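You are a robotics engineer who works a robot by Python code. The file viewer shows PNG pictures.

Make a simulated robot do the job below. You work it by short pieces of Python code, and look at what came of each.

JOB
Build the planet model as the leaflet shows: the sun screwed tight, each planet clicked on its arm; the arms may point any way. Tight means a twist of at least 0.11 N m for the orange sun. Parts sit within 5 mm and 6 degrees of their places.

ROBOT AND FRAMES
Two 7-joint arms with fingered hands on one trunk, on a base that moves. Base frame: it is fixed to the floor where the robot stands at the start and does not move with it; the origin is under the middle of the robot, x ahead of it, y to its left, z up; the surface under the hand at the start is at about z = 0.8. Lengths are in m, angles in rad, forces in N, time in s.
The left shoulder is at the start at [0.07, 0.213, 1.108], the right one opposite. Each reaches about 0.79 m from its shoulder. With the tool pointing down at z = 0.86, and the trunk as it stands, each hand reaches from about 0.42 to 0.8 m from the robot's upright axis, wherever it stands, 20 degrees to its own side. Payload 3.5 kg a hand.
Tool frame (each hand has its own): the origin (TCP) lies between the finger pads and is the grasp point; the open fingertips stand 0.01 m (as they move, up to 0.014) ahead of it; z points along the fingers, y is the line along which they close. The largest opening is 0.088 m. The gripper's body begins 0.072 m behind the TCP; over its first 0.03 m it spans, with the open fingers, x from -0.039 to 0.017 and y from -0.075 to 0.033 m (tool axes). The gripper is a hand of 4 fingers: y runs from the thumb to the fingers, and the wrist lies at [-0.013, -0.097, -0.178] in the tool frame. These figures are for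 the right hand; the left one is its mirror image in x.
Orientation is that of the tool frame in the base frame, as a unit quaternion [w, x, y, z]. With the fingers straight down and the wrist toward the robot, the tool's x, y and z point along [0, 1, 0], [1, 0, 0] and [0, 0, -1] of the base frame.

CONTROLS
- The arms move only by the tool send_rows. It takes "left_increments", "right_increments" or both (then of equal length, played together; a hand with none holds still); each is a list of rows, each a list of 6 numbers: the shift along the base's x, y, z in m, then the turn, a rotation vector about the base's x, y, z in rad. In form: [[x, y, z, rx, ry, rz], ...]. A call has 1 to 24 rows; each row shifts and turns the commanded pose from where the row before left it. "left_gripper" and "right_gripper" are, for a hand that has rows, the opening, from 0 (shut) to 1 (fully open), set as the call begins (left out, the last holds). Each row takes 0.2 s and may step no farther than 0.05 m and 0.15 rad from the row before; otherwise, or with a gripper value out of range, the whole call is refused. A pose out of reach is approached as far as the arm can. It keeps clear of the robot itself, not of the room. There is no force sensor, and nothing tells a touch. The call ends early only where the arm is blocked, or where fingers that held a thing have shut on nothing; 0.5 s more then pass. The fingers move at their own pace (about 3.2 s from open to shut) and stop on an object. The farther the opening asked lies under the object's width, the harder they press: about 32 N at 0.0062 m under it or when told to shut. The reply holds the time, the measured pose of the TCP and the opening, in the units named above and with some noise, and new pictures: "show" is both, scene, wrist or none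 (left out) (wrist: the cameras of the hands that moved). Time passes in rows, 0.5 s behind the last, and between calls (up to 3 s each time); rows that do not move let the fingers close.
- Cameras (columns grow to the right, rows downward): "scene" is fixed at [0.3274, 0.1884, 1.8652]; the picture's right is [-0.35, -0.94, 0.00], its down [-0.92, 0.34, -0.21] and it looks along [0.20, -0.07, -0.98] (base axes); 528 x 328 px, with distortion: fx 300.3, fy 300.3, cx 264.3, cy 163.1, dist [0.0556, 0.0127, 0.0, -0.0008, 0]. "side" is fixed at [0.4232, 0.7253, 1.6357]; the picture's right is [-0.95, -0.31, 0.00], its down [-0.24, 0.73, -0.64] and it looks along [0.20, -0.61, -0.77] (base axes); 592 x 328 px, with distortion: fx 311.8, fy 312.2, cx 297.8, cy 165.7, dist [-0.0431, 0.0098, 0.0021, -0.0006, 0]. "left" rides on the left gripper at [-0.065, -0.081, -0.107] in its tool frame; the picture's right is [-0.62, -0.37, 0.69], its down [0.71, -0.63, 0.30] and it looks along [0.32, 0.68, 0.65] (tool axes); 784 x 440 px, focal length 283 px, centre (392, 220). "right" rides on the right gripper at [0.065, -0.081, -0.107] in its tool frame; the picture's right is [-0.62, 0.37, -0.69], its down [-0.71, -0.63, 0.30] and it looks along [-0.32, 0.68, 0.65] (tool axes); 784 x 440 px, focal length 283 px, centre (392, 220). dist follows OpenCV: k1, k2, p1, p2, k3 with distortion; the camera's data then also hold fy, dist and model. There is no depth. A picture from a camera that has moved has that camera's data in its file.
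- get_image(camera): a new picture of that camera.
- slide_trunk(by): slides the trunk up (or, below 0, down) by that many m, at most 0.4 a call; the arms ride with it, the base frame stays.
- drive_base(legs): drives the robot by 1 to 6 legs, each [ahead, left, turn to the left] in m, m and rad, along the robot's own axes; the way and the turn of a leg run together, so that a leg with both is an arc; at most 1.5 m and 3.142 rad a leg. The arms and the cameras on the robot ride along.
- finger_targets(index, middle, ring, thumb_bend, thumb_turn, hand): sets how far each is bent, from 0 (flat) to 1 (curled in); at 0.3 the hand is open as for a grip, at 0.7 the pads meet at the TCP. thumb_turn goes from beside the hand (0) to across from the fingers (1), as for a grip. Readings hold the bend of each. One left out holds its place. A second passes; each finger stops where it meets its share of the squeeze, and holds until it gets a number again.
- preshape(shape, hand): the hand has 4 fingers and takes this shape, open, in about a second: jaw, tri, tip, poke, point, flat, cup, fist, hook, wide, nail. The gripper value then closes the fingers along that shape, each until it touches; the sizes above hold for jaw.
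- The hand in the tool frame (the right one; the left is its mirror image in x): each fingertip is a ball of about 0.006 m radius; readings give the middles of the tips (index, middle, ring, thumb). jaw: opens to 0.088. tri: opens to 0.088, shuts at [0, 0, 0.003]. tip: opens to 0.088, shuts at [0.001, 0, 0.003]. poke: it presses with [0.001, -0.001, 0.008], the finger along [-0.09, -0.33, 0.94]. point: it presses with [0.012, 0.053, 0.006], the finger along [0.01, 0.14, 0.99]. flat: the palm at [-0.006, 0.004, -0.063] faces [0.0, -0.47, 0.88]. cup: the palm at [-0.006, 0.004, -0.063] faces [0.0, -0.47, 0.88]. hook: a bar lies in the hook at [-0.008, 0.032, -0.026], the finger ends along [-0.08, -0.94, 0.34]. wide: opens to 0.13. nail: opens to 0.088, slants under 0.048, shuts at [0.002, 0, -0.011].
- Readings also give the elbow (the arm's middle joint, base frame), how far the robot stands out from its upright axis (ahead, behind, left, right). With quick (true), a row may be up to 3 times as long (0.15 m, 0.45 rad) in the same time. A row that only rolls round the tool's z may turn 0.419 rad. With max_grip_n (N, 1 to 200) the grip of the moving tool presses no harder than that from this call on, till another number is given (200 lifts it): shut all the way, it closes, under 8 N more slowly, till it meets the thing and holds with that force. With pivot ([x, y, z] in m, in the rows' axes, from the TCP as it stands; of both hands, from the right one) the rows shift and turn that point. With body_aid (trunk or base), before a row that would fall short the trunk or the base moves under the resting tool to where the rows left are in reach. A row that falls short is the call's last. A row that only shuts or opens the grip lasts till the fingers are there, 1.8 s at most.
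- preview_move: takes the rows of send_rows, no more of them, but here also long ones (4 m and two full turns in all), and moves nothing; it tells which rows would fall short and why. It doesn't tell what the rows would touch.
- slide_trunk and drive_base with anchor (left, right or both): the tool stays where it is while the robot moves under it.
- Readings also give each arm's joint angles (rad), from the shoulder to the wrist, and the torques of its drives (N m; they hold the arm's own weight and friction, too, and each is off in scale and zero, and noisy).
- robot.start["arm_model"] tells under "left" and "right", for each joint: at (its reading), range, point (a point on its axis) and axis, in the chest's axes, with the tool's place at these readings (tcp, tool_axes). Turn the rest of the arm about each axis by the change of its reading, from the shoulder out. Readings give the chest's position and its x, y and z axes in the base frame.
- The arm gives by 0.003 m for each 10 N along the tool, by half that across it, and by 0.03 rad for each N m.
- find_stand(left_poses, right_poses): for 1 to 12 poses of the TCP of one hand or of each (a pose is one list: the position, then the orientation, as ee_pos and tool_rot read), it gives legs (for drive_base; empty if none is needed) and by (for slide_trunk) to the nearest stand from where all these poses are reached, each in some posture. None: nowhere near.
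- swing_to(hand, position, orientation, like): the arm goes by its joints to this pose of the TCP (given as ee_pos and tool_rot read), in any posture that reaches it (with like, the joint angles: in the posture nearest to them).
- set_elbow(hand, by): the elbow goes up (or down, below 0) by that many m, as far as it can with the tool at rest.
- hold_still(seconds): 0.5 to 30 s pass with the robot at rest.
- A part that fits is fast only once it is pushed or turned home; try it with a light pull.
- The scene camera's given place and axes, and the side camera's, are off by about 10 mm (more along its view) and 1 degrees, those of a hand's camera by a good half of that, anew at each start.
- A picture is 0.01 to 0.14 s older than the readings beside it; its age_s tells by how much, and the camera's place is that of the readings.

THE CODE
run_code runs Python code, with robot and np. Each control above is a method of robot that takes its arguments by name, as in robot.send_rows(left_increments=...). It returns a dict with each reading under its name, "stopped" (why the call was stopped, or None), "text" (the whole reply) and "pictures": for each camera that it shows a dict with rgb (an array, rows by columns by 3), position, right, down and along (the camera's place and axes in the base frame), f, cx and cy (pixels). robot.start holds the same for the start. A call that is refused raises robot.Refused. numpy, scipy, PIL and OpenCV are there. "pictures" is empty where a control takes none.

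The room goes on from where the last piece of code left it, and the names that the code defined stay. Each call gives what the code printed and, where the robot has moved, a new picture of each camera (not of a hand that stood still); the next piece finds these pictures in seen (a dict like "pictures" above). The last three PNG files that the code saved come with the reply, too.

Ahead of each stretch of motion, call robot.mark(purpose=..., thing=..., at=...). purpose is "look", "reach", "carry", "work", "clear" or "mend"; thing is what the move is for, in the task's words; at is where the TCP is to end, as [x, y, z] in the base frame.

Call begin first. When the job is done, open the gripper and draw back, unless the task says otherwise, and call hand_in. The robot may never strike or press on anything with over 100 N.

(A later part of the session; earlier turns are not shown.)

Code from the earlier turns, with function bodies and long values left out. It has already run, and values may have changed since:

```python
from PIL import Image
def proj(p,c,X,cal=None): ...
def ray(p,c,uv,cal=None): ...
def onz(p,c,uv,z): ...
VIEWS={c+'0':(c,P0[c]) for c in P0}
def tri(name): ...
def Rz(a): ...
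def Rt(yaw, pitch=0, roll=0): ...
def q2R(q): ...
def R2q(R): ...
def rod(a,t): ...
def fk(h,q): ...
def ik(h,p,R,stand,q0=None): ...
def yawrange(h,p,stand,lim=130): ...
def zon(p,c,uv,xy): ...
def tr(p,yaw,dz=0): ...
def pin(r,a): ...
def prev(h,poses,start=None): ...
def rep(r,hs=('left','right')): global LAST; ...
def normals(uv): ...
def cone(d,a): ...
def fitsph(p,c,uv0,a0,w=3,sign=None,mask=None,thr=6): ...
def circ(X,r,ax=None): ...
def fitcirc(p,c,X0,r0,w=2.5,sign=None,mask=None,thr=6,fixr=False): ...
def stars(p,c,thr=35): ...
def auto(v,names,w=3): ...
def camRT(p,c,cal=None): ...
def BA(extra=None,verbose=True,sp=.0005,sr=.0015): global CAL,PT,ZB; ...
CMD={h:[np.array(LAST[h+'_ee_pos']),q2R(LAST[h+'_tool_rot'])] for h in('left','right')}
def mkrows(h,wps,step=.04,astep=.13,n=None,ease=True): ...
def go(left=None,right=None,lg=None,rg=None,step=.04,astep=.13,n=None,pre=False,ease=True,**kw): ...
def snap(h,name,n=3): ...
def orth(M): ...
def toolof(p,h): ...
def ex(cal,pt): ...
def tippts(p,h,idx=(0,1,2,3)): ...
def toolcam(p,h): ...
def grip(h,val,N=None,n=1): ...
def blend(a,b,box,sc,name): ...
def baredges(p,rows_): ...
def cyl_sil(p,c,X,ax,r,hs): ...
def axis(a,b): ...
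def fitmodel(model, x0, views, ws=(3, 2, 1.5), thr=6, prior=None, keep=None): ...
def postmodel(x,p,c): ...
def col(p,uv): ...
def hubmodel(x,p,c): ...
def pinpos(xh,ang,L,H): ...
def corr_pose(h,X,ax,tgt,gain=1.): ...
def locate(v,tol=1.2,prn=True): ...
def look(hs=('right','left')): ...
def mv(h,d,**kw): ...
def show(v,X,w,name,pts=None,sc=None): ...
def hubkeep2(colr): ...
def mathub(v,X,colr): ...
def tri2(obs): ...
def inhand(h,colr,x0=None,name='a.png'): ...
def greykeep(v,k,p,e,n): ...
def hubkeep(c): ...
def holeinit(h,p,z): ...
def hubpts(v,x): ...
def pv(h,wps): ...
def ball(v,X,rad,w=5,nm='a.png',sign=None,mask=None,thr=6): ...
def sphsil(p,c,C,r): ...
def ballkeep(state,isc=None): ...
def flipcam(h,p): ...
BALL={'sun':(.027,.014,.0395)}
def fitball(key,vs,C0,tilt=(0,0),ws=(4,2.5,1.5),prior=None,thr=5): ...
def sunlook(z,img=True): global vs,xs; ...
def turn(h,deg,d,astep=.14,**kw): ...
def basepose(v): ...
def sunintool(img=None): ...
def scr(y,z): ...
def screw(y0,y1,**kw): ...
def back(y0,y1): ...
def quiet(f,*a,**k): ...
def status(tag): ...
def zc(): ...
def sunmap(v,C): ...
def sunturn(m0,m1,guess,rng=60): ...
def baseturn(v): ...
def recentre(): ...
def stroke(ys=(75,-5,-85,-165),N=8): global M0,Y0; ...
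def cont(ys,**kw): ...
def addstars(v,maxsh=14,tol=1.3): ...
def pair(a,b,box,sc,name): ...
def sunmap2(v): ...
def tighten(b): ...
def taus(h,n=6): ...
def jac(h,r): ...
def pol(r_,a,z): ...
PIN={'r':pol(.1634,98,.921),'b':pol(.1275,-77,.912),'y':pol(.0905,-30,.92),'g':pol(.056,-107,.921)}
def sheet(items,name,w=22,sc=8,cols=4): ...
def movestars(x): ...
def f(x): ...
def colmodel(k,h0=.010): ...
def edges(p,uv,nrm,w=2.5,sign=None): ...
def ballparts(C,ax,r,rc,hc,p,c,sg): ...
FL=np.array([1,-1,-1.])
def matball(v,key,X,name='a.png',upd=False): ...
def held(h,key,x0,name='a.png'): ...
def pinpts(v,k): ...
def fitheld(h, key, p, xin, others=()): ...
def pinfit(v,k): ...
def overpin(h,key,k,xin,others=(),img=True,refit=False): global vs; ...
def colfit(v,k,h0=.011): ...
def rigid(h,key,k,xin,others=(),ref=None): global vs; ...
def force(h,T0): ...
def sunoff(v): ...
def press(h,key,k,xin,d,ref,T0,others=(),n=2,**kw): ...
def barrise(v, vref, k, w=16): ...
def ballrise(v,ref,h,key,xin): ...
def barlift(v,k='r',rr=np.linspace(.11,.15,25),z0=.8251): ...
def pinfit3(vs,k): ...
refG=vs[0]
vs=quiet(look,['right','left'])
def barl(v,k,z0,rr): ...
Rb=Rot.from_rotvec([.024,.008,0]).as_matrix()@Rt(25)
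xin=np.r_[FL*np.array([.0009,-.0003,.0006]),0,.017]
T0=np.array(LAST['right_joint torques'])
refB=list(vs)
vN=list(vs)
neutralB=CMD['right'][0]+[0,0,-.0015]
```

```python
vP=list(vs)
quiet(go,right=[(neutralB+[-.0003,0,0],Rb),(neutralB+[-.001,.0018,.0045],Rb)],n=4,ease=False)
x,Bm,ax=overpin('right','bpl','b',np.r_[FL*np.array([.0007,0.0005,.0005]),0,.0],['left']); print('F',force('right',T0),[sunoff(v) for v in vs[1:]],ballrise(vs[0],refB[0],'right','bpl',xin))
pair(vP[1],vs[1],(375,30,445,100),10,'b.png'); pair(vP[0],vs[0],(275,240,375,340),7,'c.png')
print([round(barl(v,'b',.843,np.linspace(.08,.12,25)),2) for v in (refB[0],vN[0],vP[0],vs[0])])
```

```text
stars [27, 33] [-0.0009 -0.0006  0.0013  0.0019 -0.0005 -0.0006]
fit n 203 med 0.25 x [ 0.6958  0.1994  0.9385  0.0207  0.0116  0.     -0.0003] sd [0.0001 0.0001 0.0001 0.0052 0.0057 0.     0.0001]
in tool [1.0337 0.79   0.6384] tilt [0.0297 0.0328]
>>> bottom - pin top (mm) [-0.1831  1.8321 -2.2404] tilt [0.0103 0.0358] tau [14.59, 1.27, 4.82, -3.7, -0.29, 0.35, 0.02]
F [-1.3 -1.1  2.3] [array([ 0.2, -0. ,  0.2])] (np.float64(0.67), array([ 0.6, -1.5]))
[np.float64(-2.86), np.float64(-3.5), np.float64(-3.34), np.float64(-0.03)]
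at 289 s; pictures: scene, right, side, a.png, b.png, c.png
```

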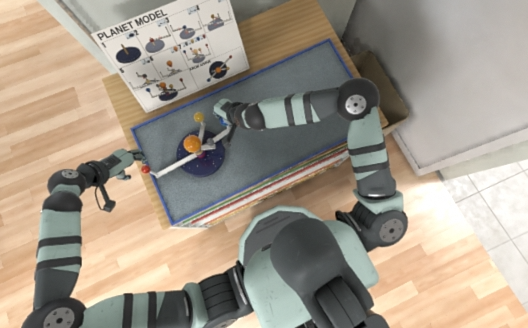

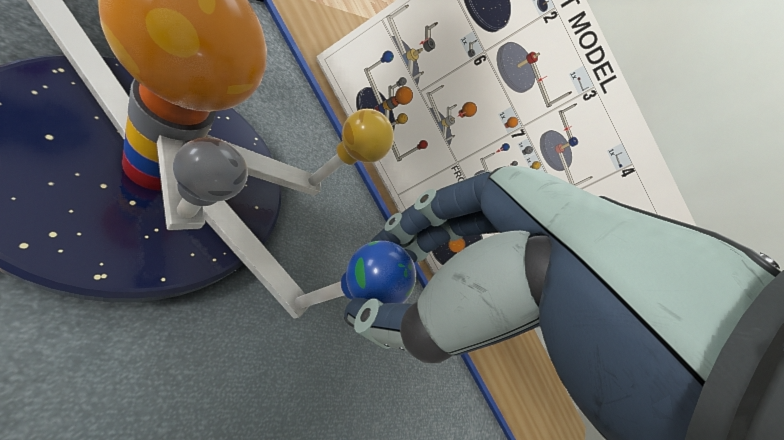

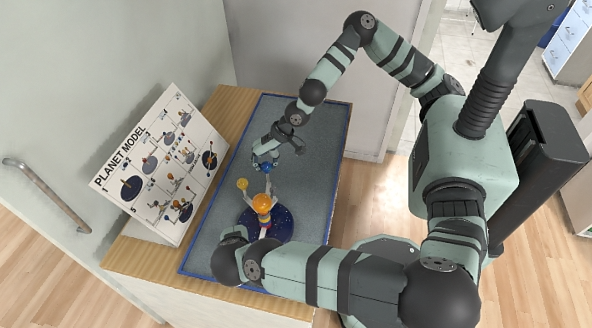

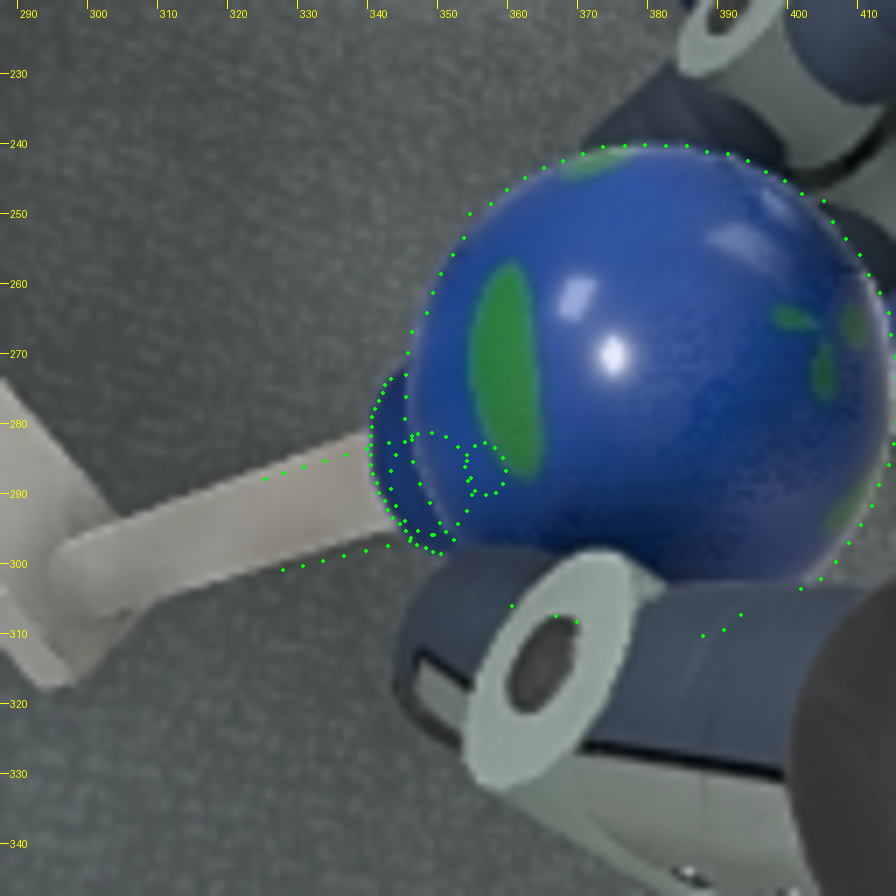

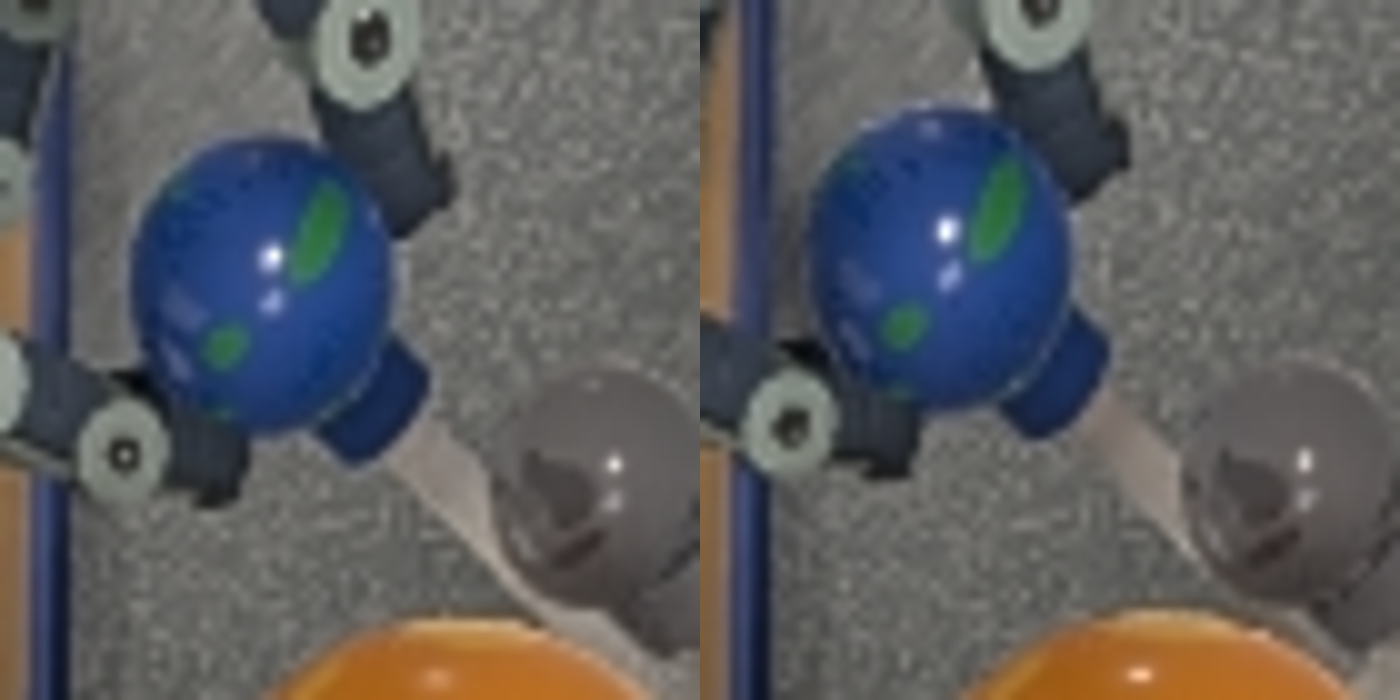

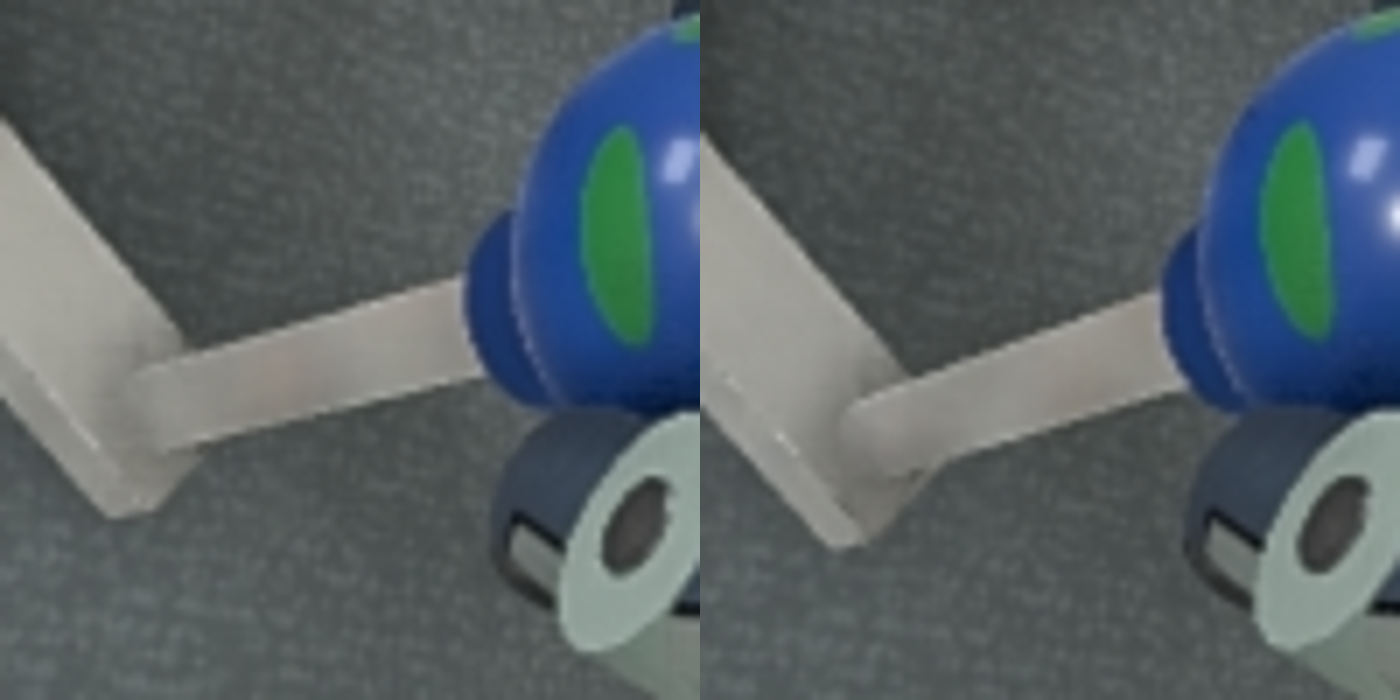

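```python
quiet(go,right=[(neutralB+[-.0004,0,0],Rb)],n=2,ease=False)
robot.mark(purpose='clear',thing='blue planet',at=[.62,.02,1.06])
grip('right',.06/.088)
vB=quiet(look,['right','left'])
for key,k in (('bpl','b'),('ypl','y'),('gpl','g')):
    x,E=quiet(fitball,key,vB,PIN[k]+[0,0,BALL[key][2]-.007]); print(key,'centre',x[:3],'seat',(x[:3]-BALL[key][2]*axis(*x[3:])-PIN[k])*1000,'tilt deg',np.degrees(x[3:]))
print('sun',[sunoff(v) for v in vB[1:]])
show(vB[0],PIN['b'],64,'a.png',pinpts(vB[0],'b')); Image.fromarray(VIEWS[vB[1]][1]['rgb']).resize((1568,880),Image.BICUBIC).save('b.png')
c0=CMD['right'][0].copy(); l0,Rl=CMD['left']
go(right=[(c0+[0,0,.035],Rb),(c0+[-.005,-.025,.07],Rt(22)),(np.array([.62,.02,1.06]),Rt(8))],left=[(l0+[-.01,.01,.03],Rl),(np.array([.58,.54,1.07]),Rt(-40))],pre=True)
```

```text
t 291.1 stopped None base [0.1617, 0.1413, 0.084] chest [0.166, 0.1424, 1.1081]
right [0.6946, 0.1944, 0.9329] yaw 24.90 z [-0.0033  0.0282 -0.9996] open 0.0612 tri [0.43, 0.43, 0.95, 0.42, 0.99]
   tips [[0.0075, 0.036, 0.0023], [-0.0064, 0.0367, 0.0041], [-0.0205, -0.0062, -0.0468], [0.0, -0.0382, 0.0024]]
   q [2.145, 0.202, 1.025, 1.745, 0.796, 0.119, -0.349] tau [13.86, 1.84, 4.61, -3.11, -0.36, 0.35, 0.07] elbow [0.5067, -0.0795, 1.2571]
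bpl centre [0.696  0.1965 0.9342] seat [-0.1589 -0.3032 -6.6168] tilt deg [ 1.5877 -1.3159]
ypl centre [0.7368 0.2742 0.9345] seat [ 0.562  -1.3073 -6.9498] tilt deg [-1.4582 -0.9176]
gpl centre [0.6464 0.2674 0.9309] seat [-0.0519  0.1304 -6.6371] tilt deg [ 1.3506 -1.4104]
sun [array([ 0.1, -0. ,  0.1])]
9 every row is in reach
left fingertips at the last pose, as now bent (base frame): [[0.596, 0.515, 1.068], [0.606, 0.526, 1.069], [0.588, 0.559, 1.119], [0.556, 0.558, 1.069]]
right fingertips at the last pose, as now bent (base frame): [[0.655, 0.03, 1.057], [0.656, 0.016, 1.057], [0.617, -0.003, 1.107], [0.582, 0.013, 1.057]]
at 291 s; pictures: scene, right, side, a.png, b.png
```

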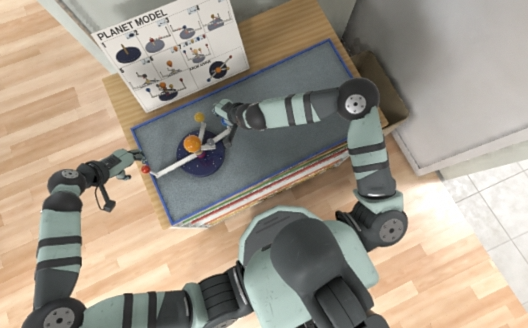

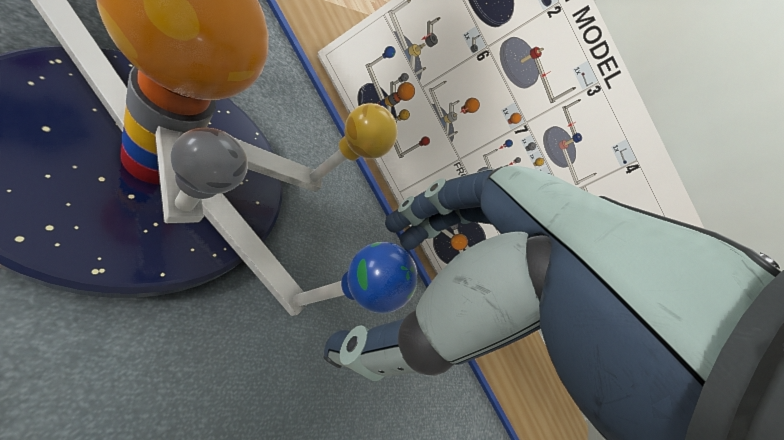

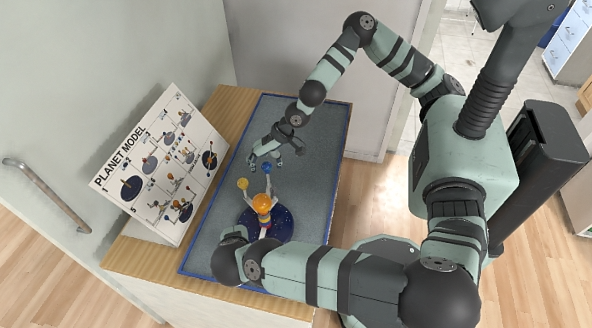

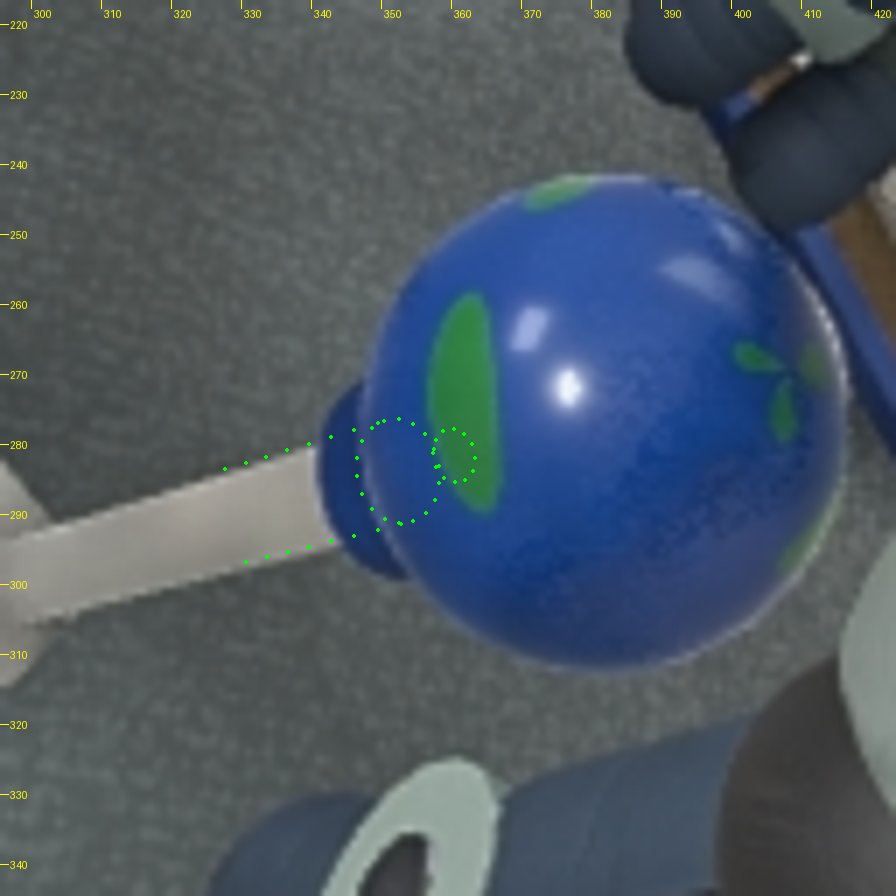

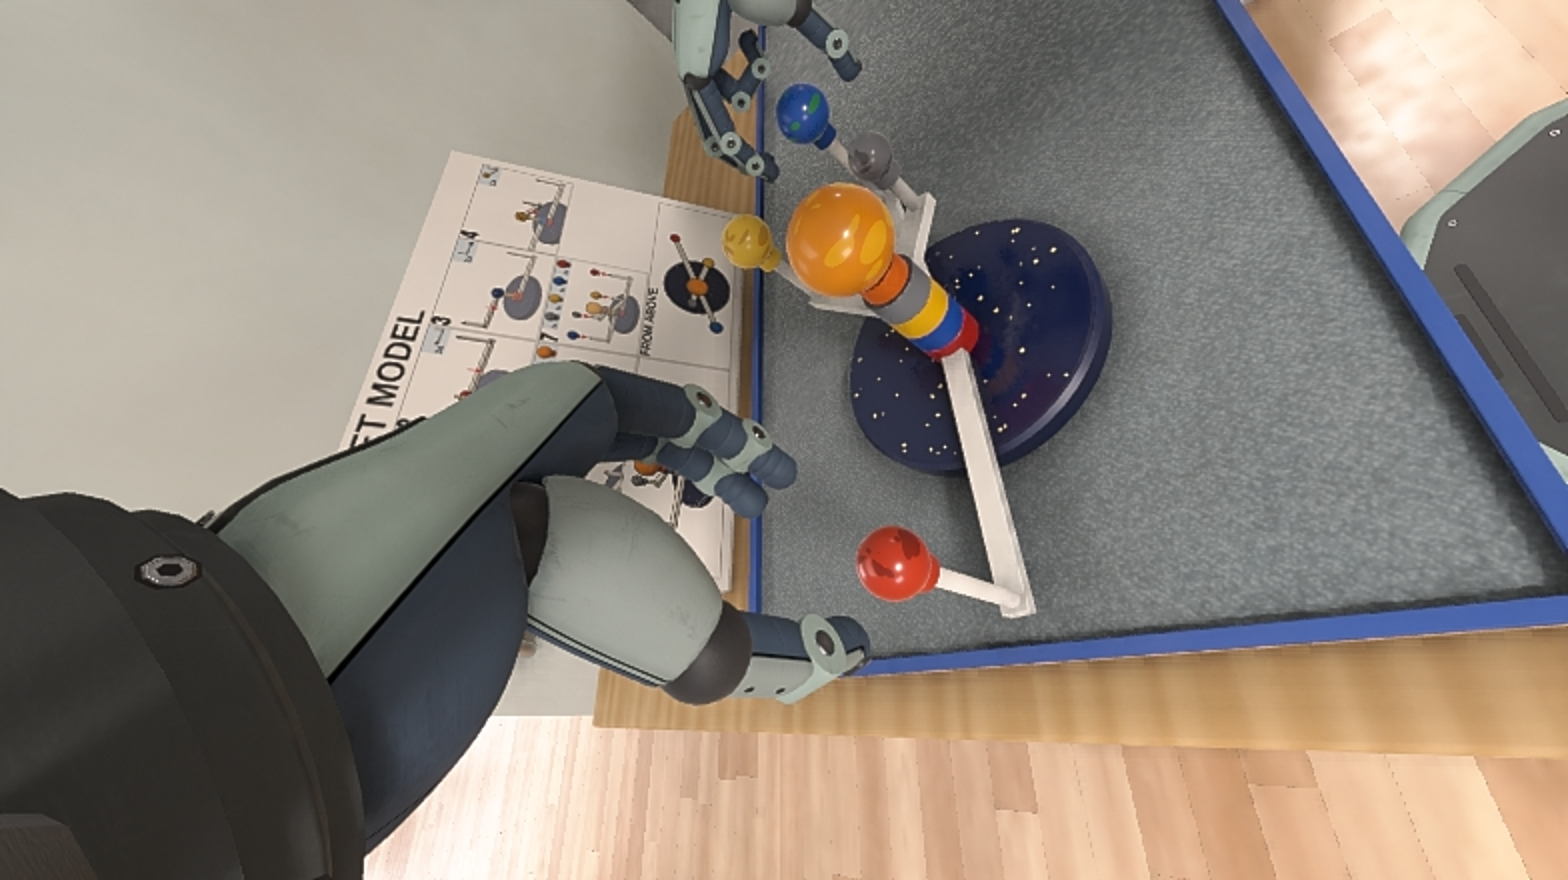

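```python
pair('L'+refG[1:],vB[1],(385,85,475,175),8,'c.png')
robot.mark(purpose='clear',thing='planet model',at=[.62,.02,1.06])
go(right=[(c0+[0,0,.035],Rb),(c0+[-.005,-.025,.07],Rt(22)),(np.array([.62,.02,1.06]),Rt(8))],left=[(l0+[-.01,.01,.03],Rl),(np.array([.58,.54,1.07]),Rt(-40))],step=.025,lg=.9,rg=.9)
vF=quiet(look,['right','left'])
for key,k in (('bpl','b'),('ypl','y'),('gpl','g'),('rpl','r')):
    C=PIN[k]+[0,0,BALL[key][2]-.007]
    for v in vF:
        c,p=VIEWS[v]; u=proj(p,c,C); print(key,v,np.round(u))
Image.fromarray(VIEWS[vF[1]][1]['rgb']).crop((340,20,620,330)).resize((1120,1240),Image.BICUBIC).save('a.png')
Image.fromarray(VIEWS[vF[0]][1]['rgb']).crop((100,0,420,240)).resize((1280,960),Image.BICUBIC).save('b.png')
```

```text
rows 13
t 294.7 stopped None base [0.1617, 0.1412, 0.084] chest [0.1656, 0.14, 1.1081]
left [0.5771, 0.5381, 1.0728] yaw -40.20 z [ 0.0027 -0.001  -1.    ] open 0.0807 tri [0.34, 0.34, 0.95, 0.33, 0.98]
   tips [[-0.0063, 0.0449, 0.0046], [0.0072, 0.0452, 0.0044], [0.0208, -0.0068, -0.047], [0.0, -0.0466, 0.0026]]
   q [2.972, 1.105, 0.459, 1.703, 1.028, -0.714, -1.691] tau [6.85, -9.96, 5.68, -3.14, -0.56, -0.1, -0.06] elbow [0.2401, 0.6191, 1.245]
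right [0.619, 0.02, 1.0609] yaw 8.11 z [-0.0056 -0.0004 -1.    ] open 0.0799 tri [0.34, 0.34, 0.95, 0.33, 0.97]
   tips [[0.0068, 0.046, 0.0031], [-0.0067, 0.0453, 0.0046], [-0.0205, -0.0062, -0.0468], [0.0002, -0.0475, 0.0026]]
   q [2.639, 0.686, 1.063, 2.206, 1.162, -0.133, -0.148] tau [8.69, -3.03, 3.98, -4.25, -0.19, 0.4, 0.01] elbow [0.3934, -0.2217, 1.3145]
   err left [-2.9 -1.9  2.8] [-0.001  -0.0027 -0.0035]
   err right [-1.   0.   0.9] [-0.0004  0.0056  0.002 ]
bpl R99 [205.  86.]
bpl L99 [463.  40.]
ypl R99 [186.  -2.]
ypl L99 [429.  97.]
gpl R99 [61.  8.]
gpl L99 [488.  71.]
rpl R99 [-360. -445.]
rpl L99 [463. 237.]
at 295 s; pictures: scene, right, left, side, c.png, a.png, b.png
```

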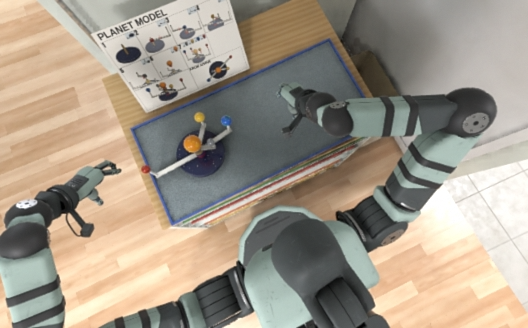

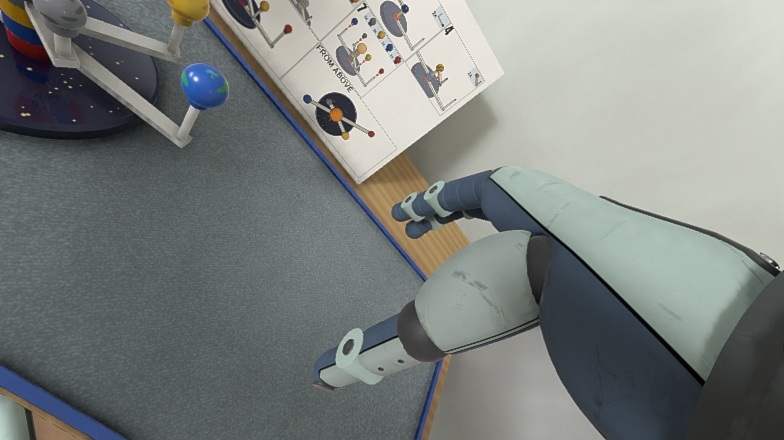

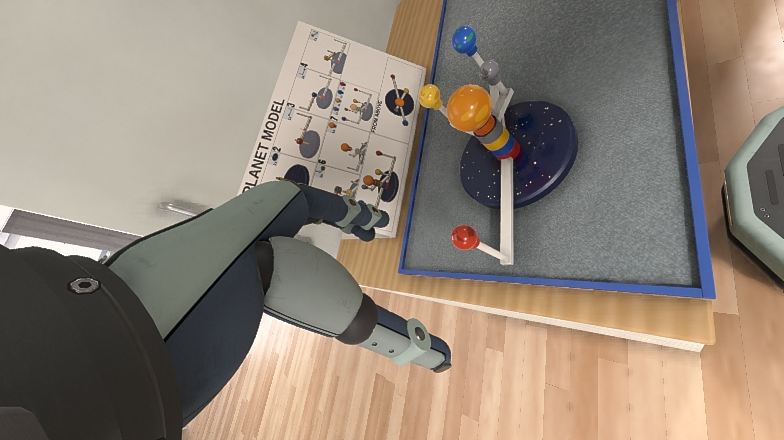

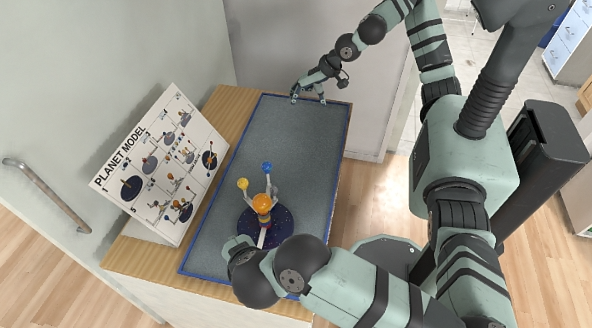

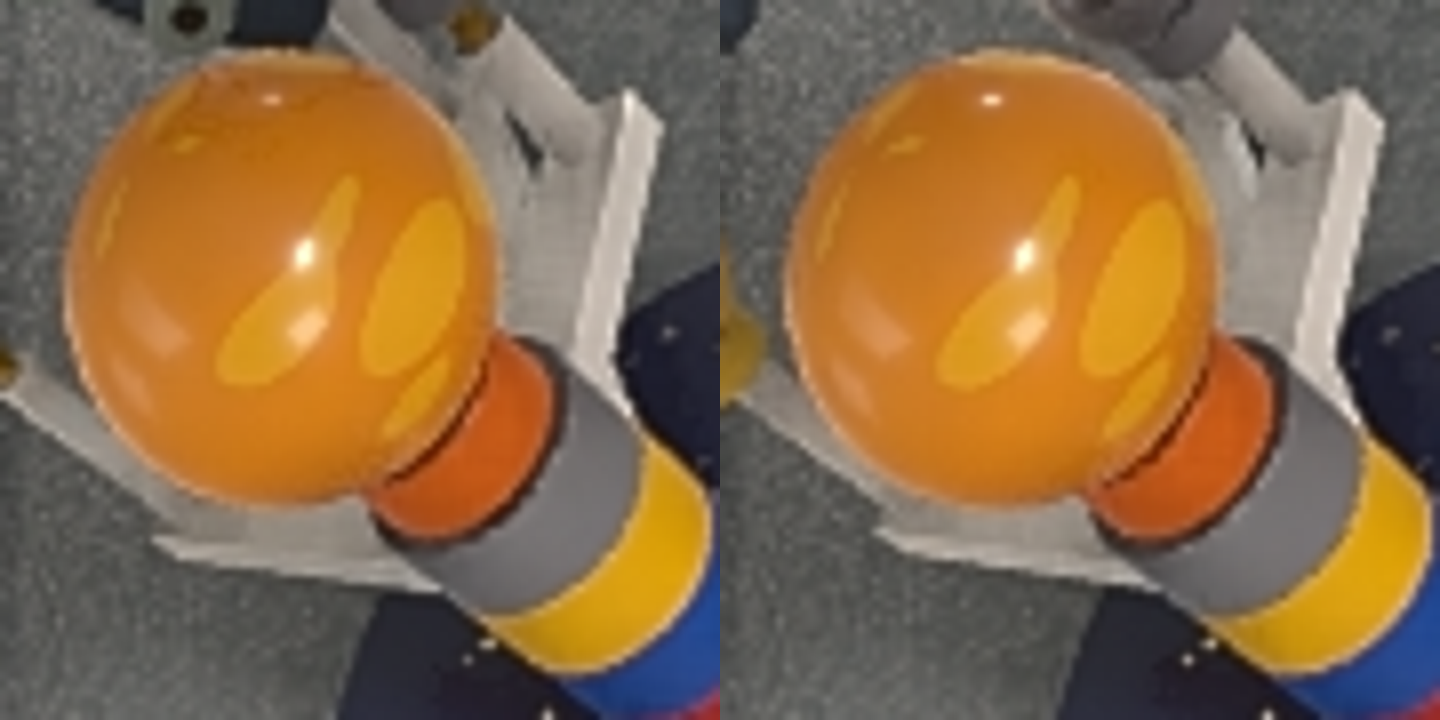

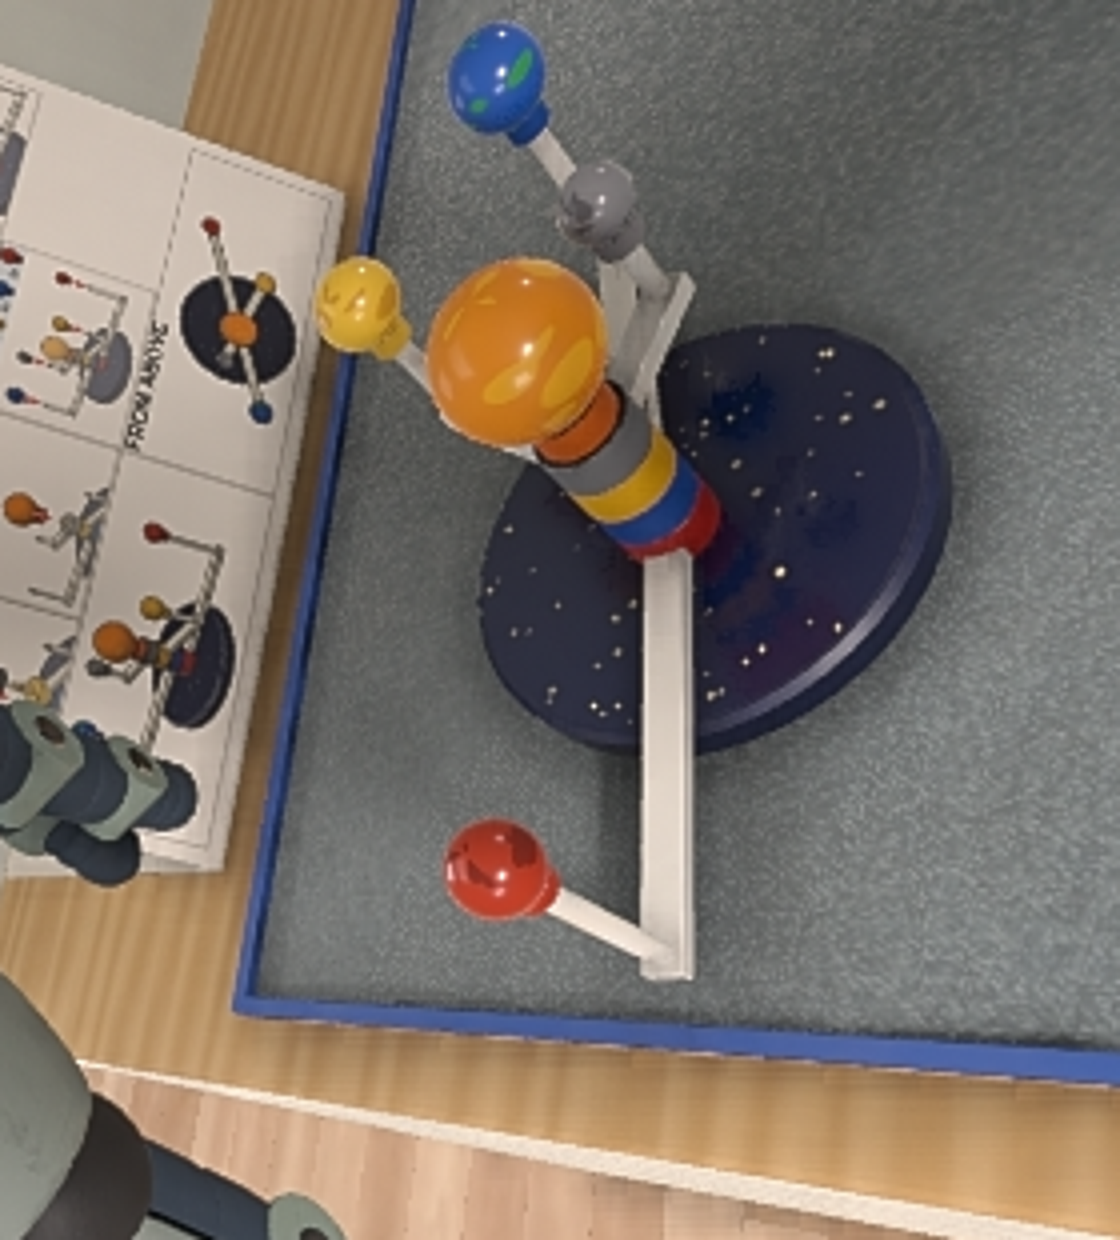

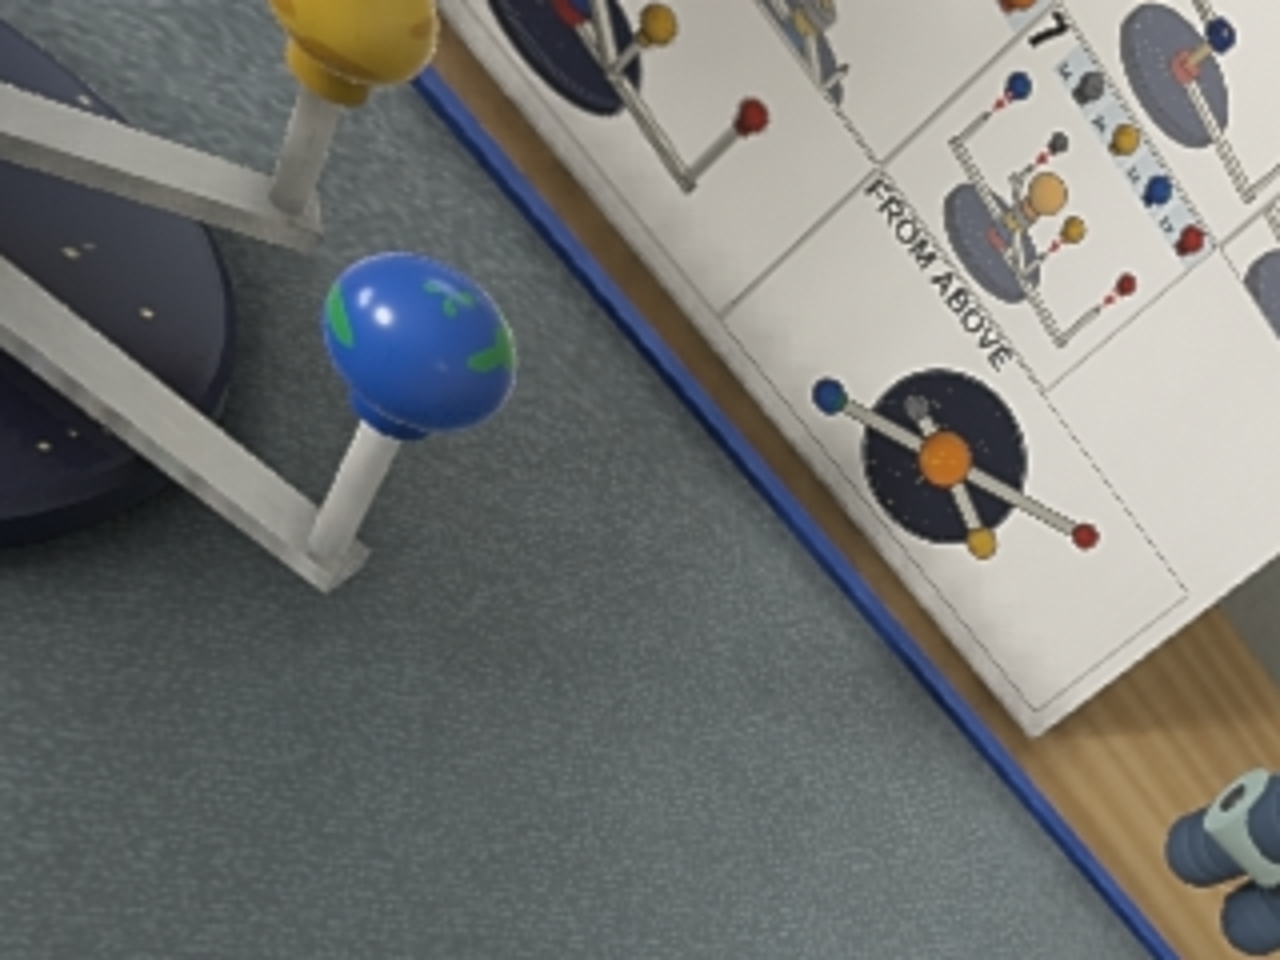

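Request:
hand_in()

```text
Handed in.
```

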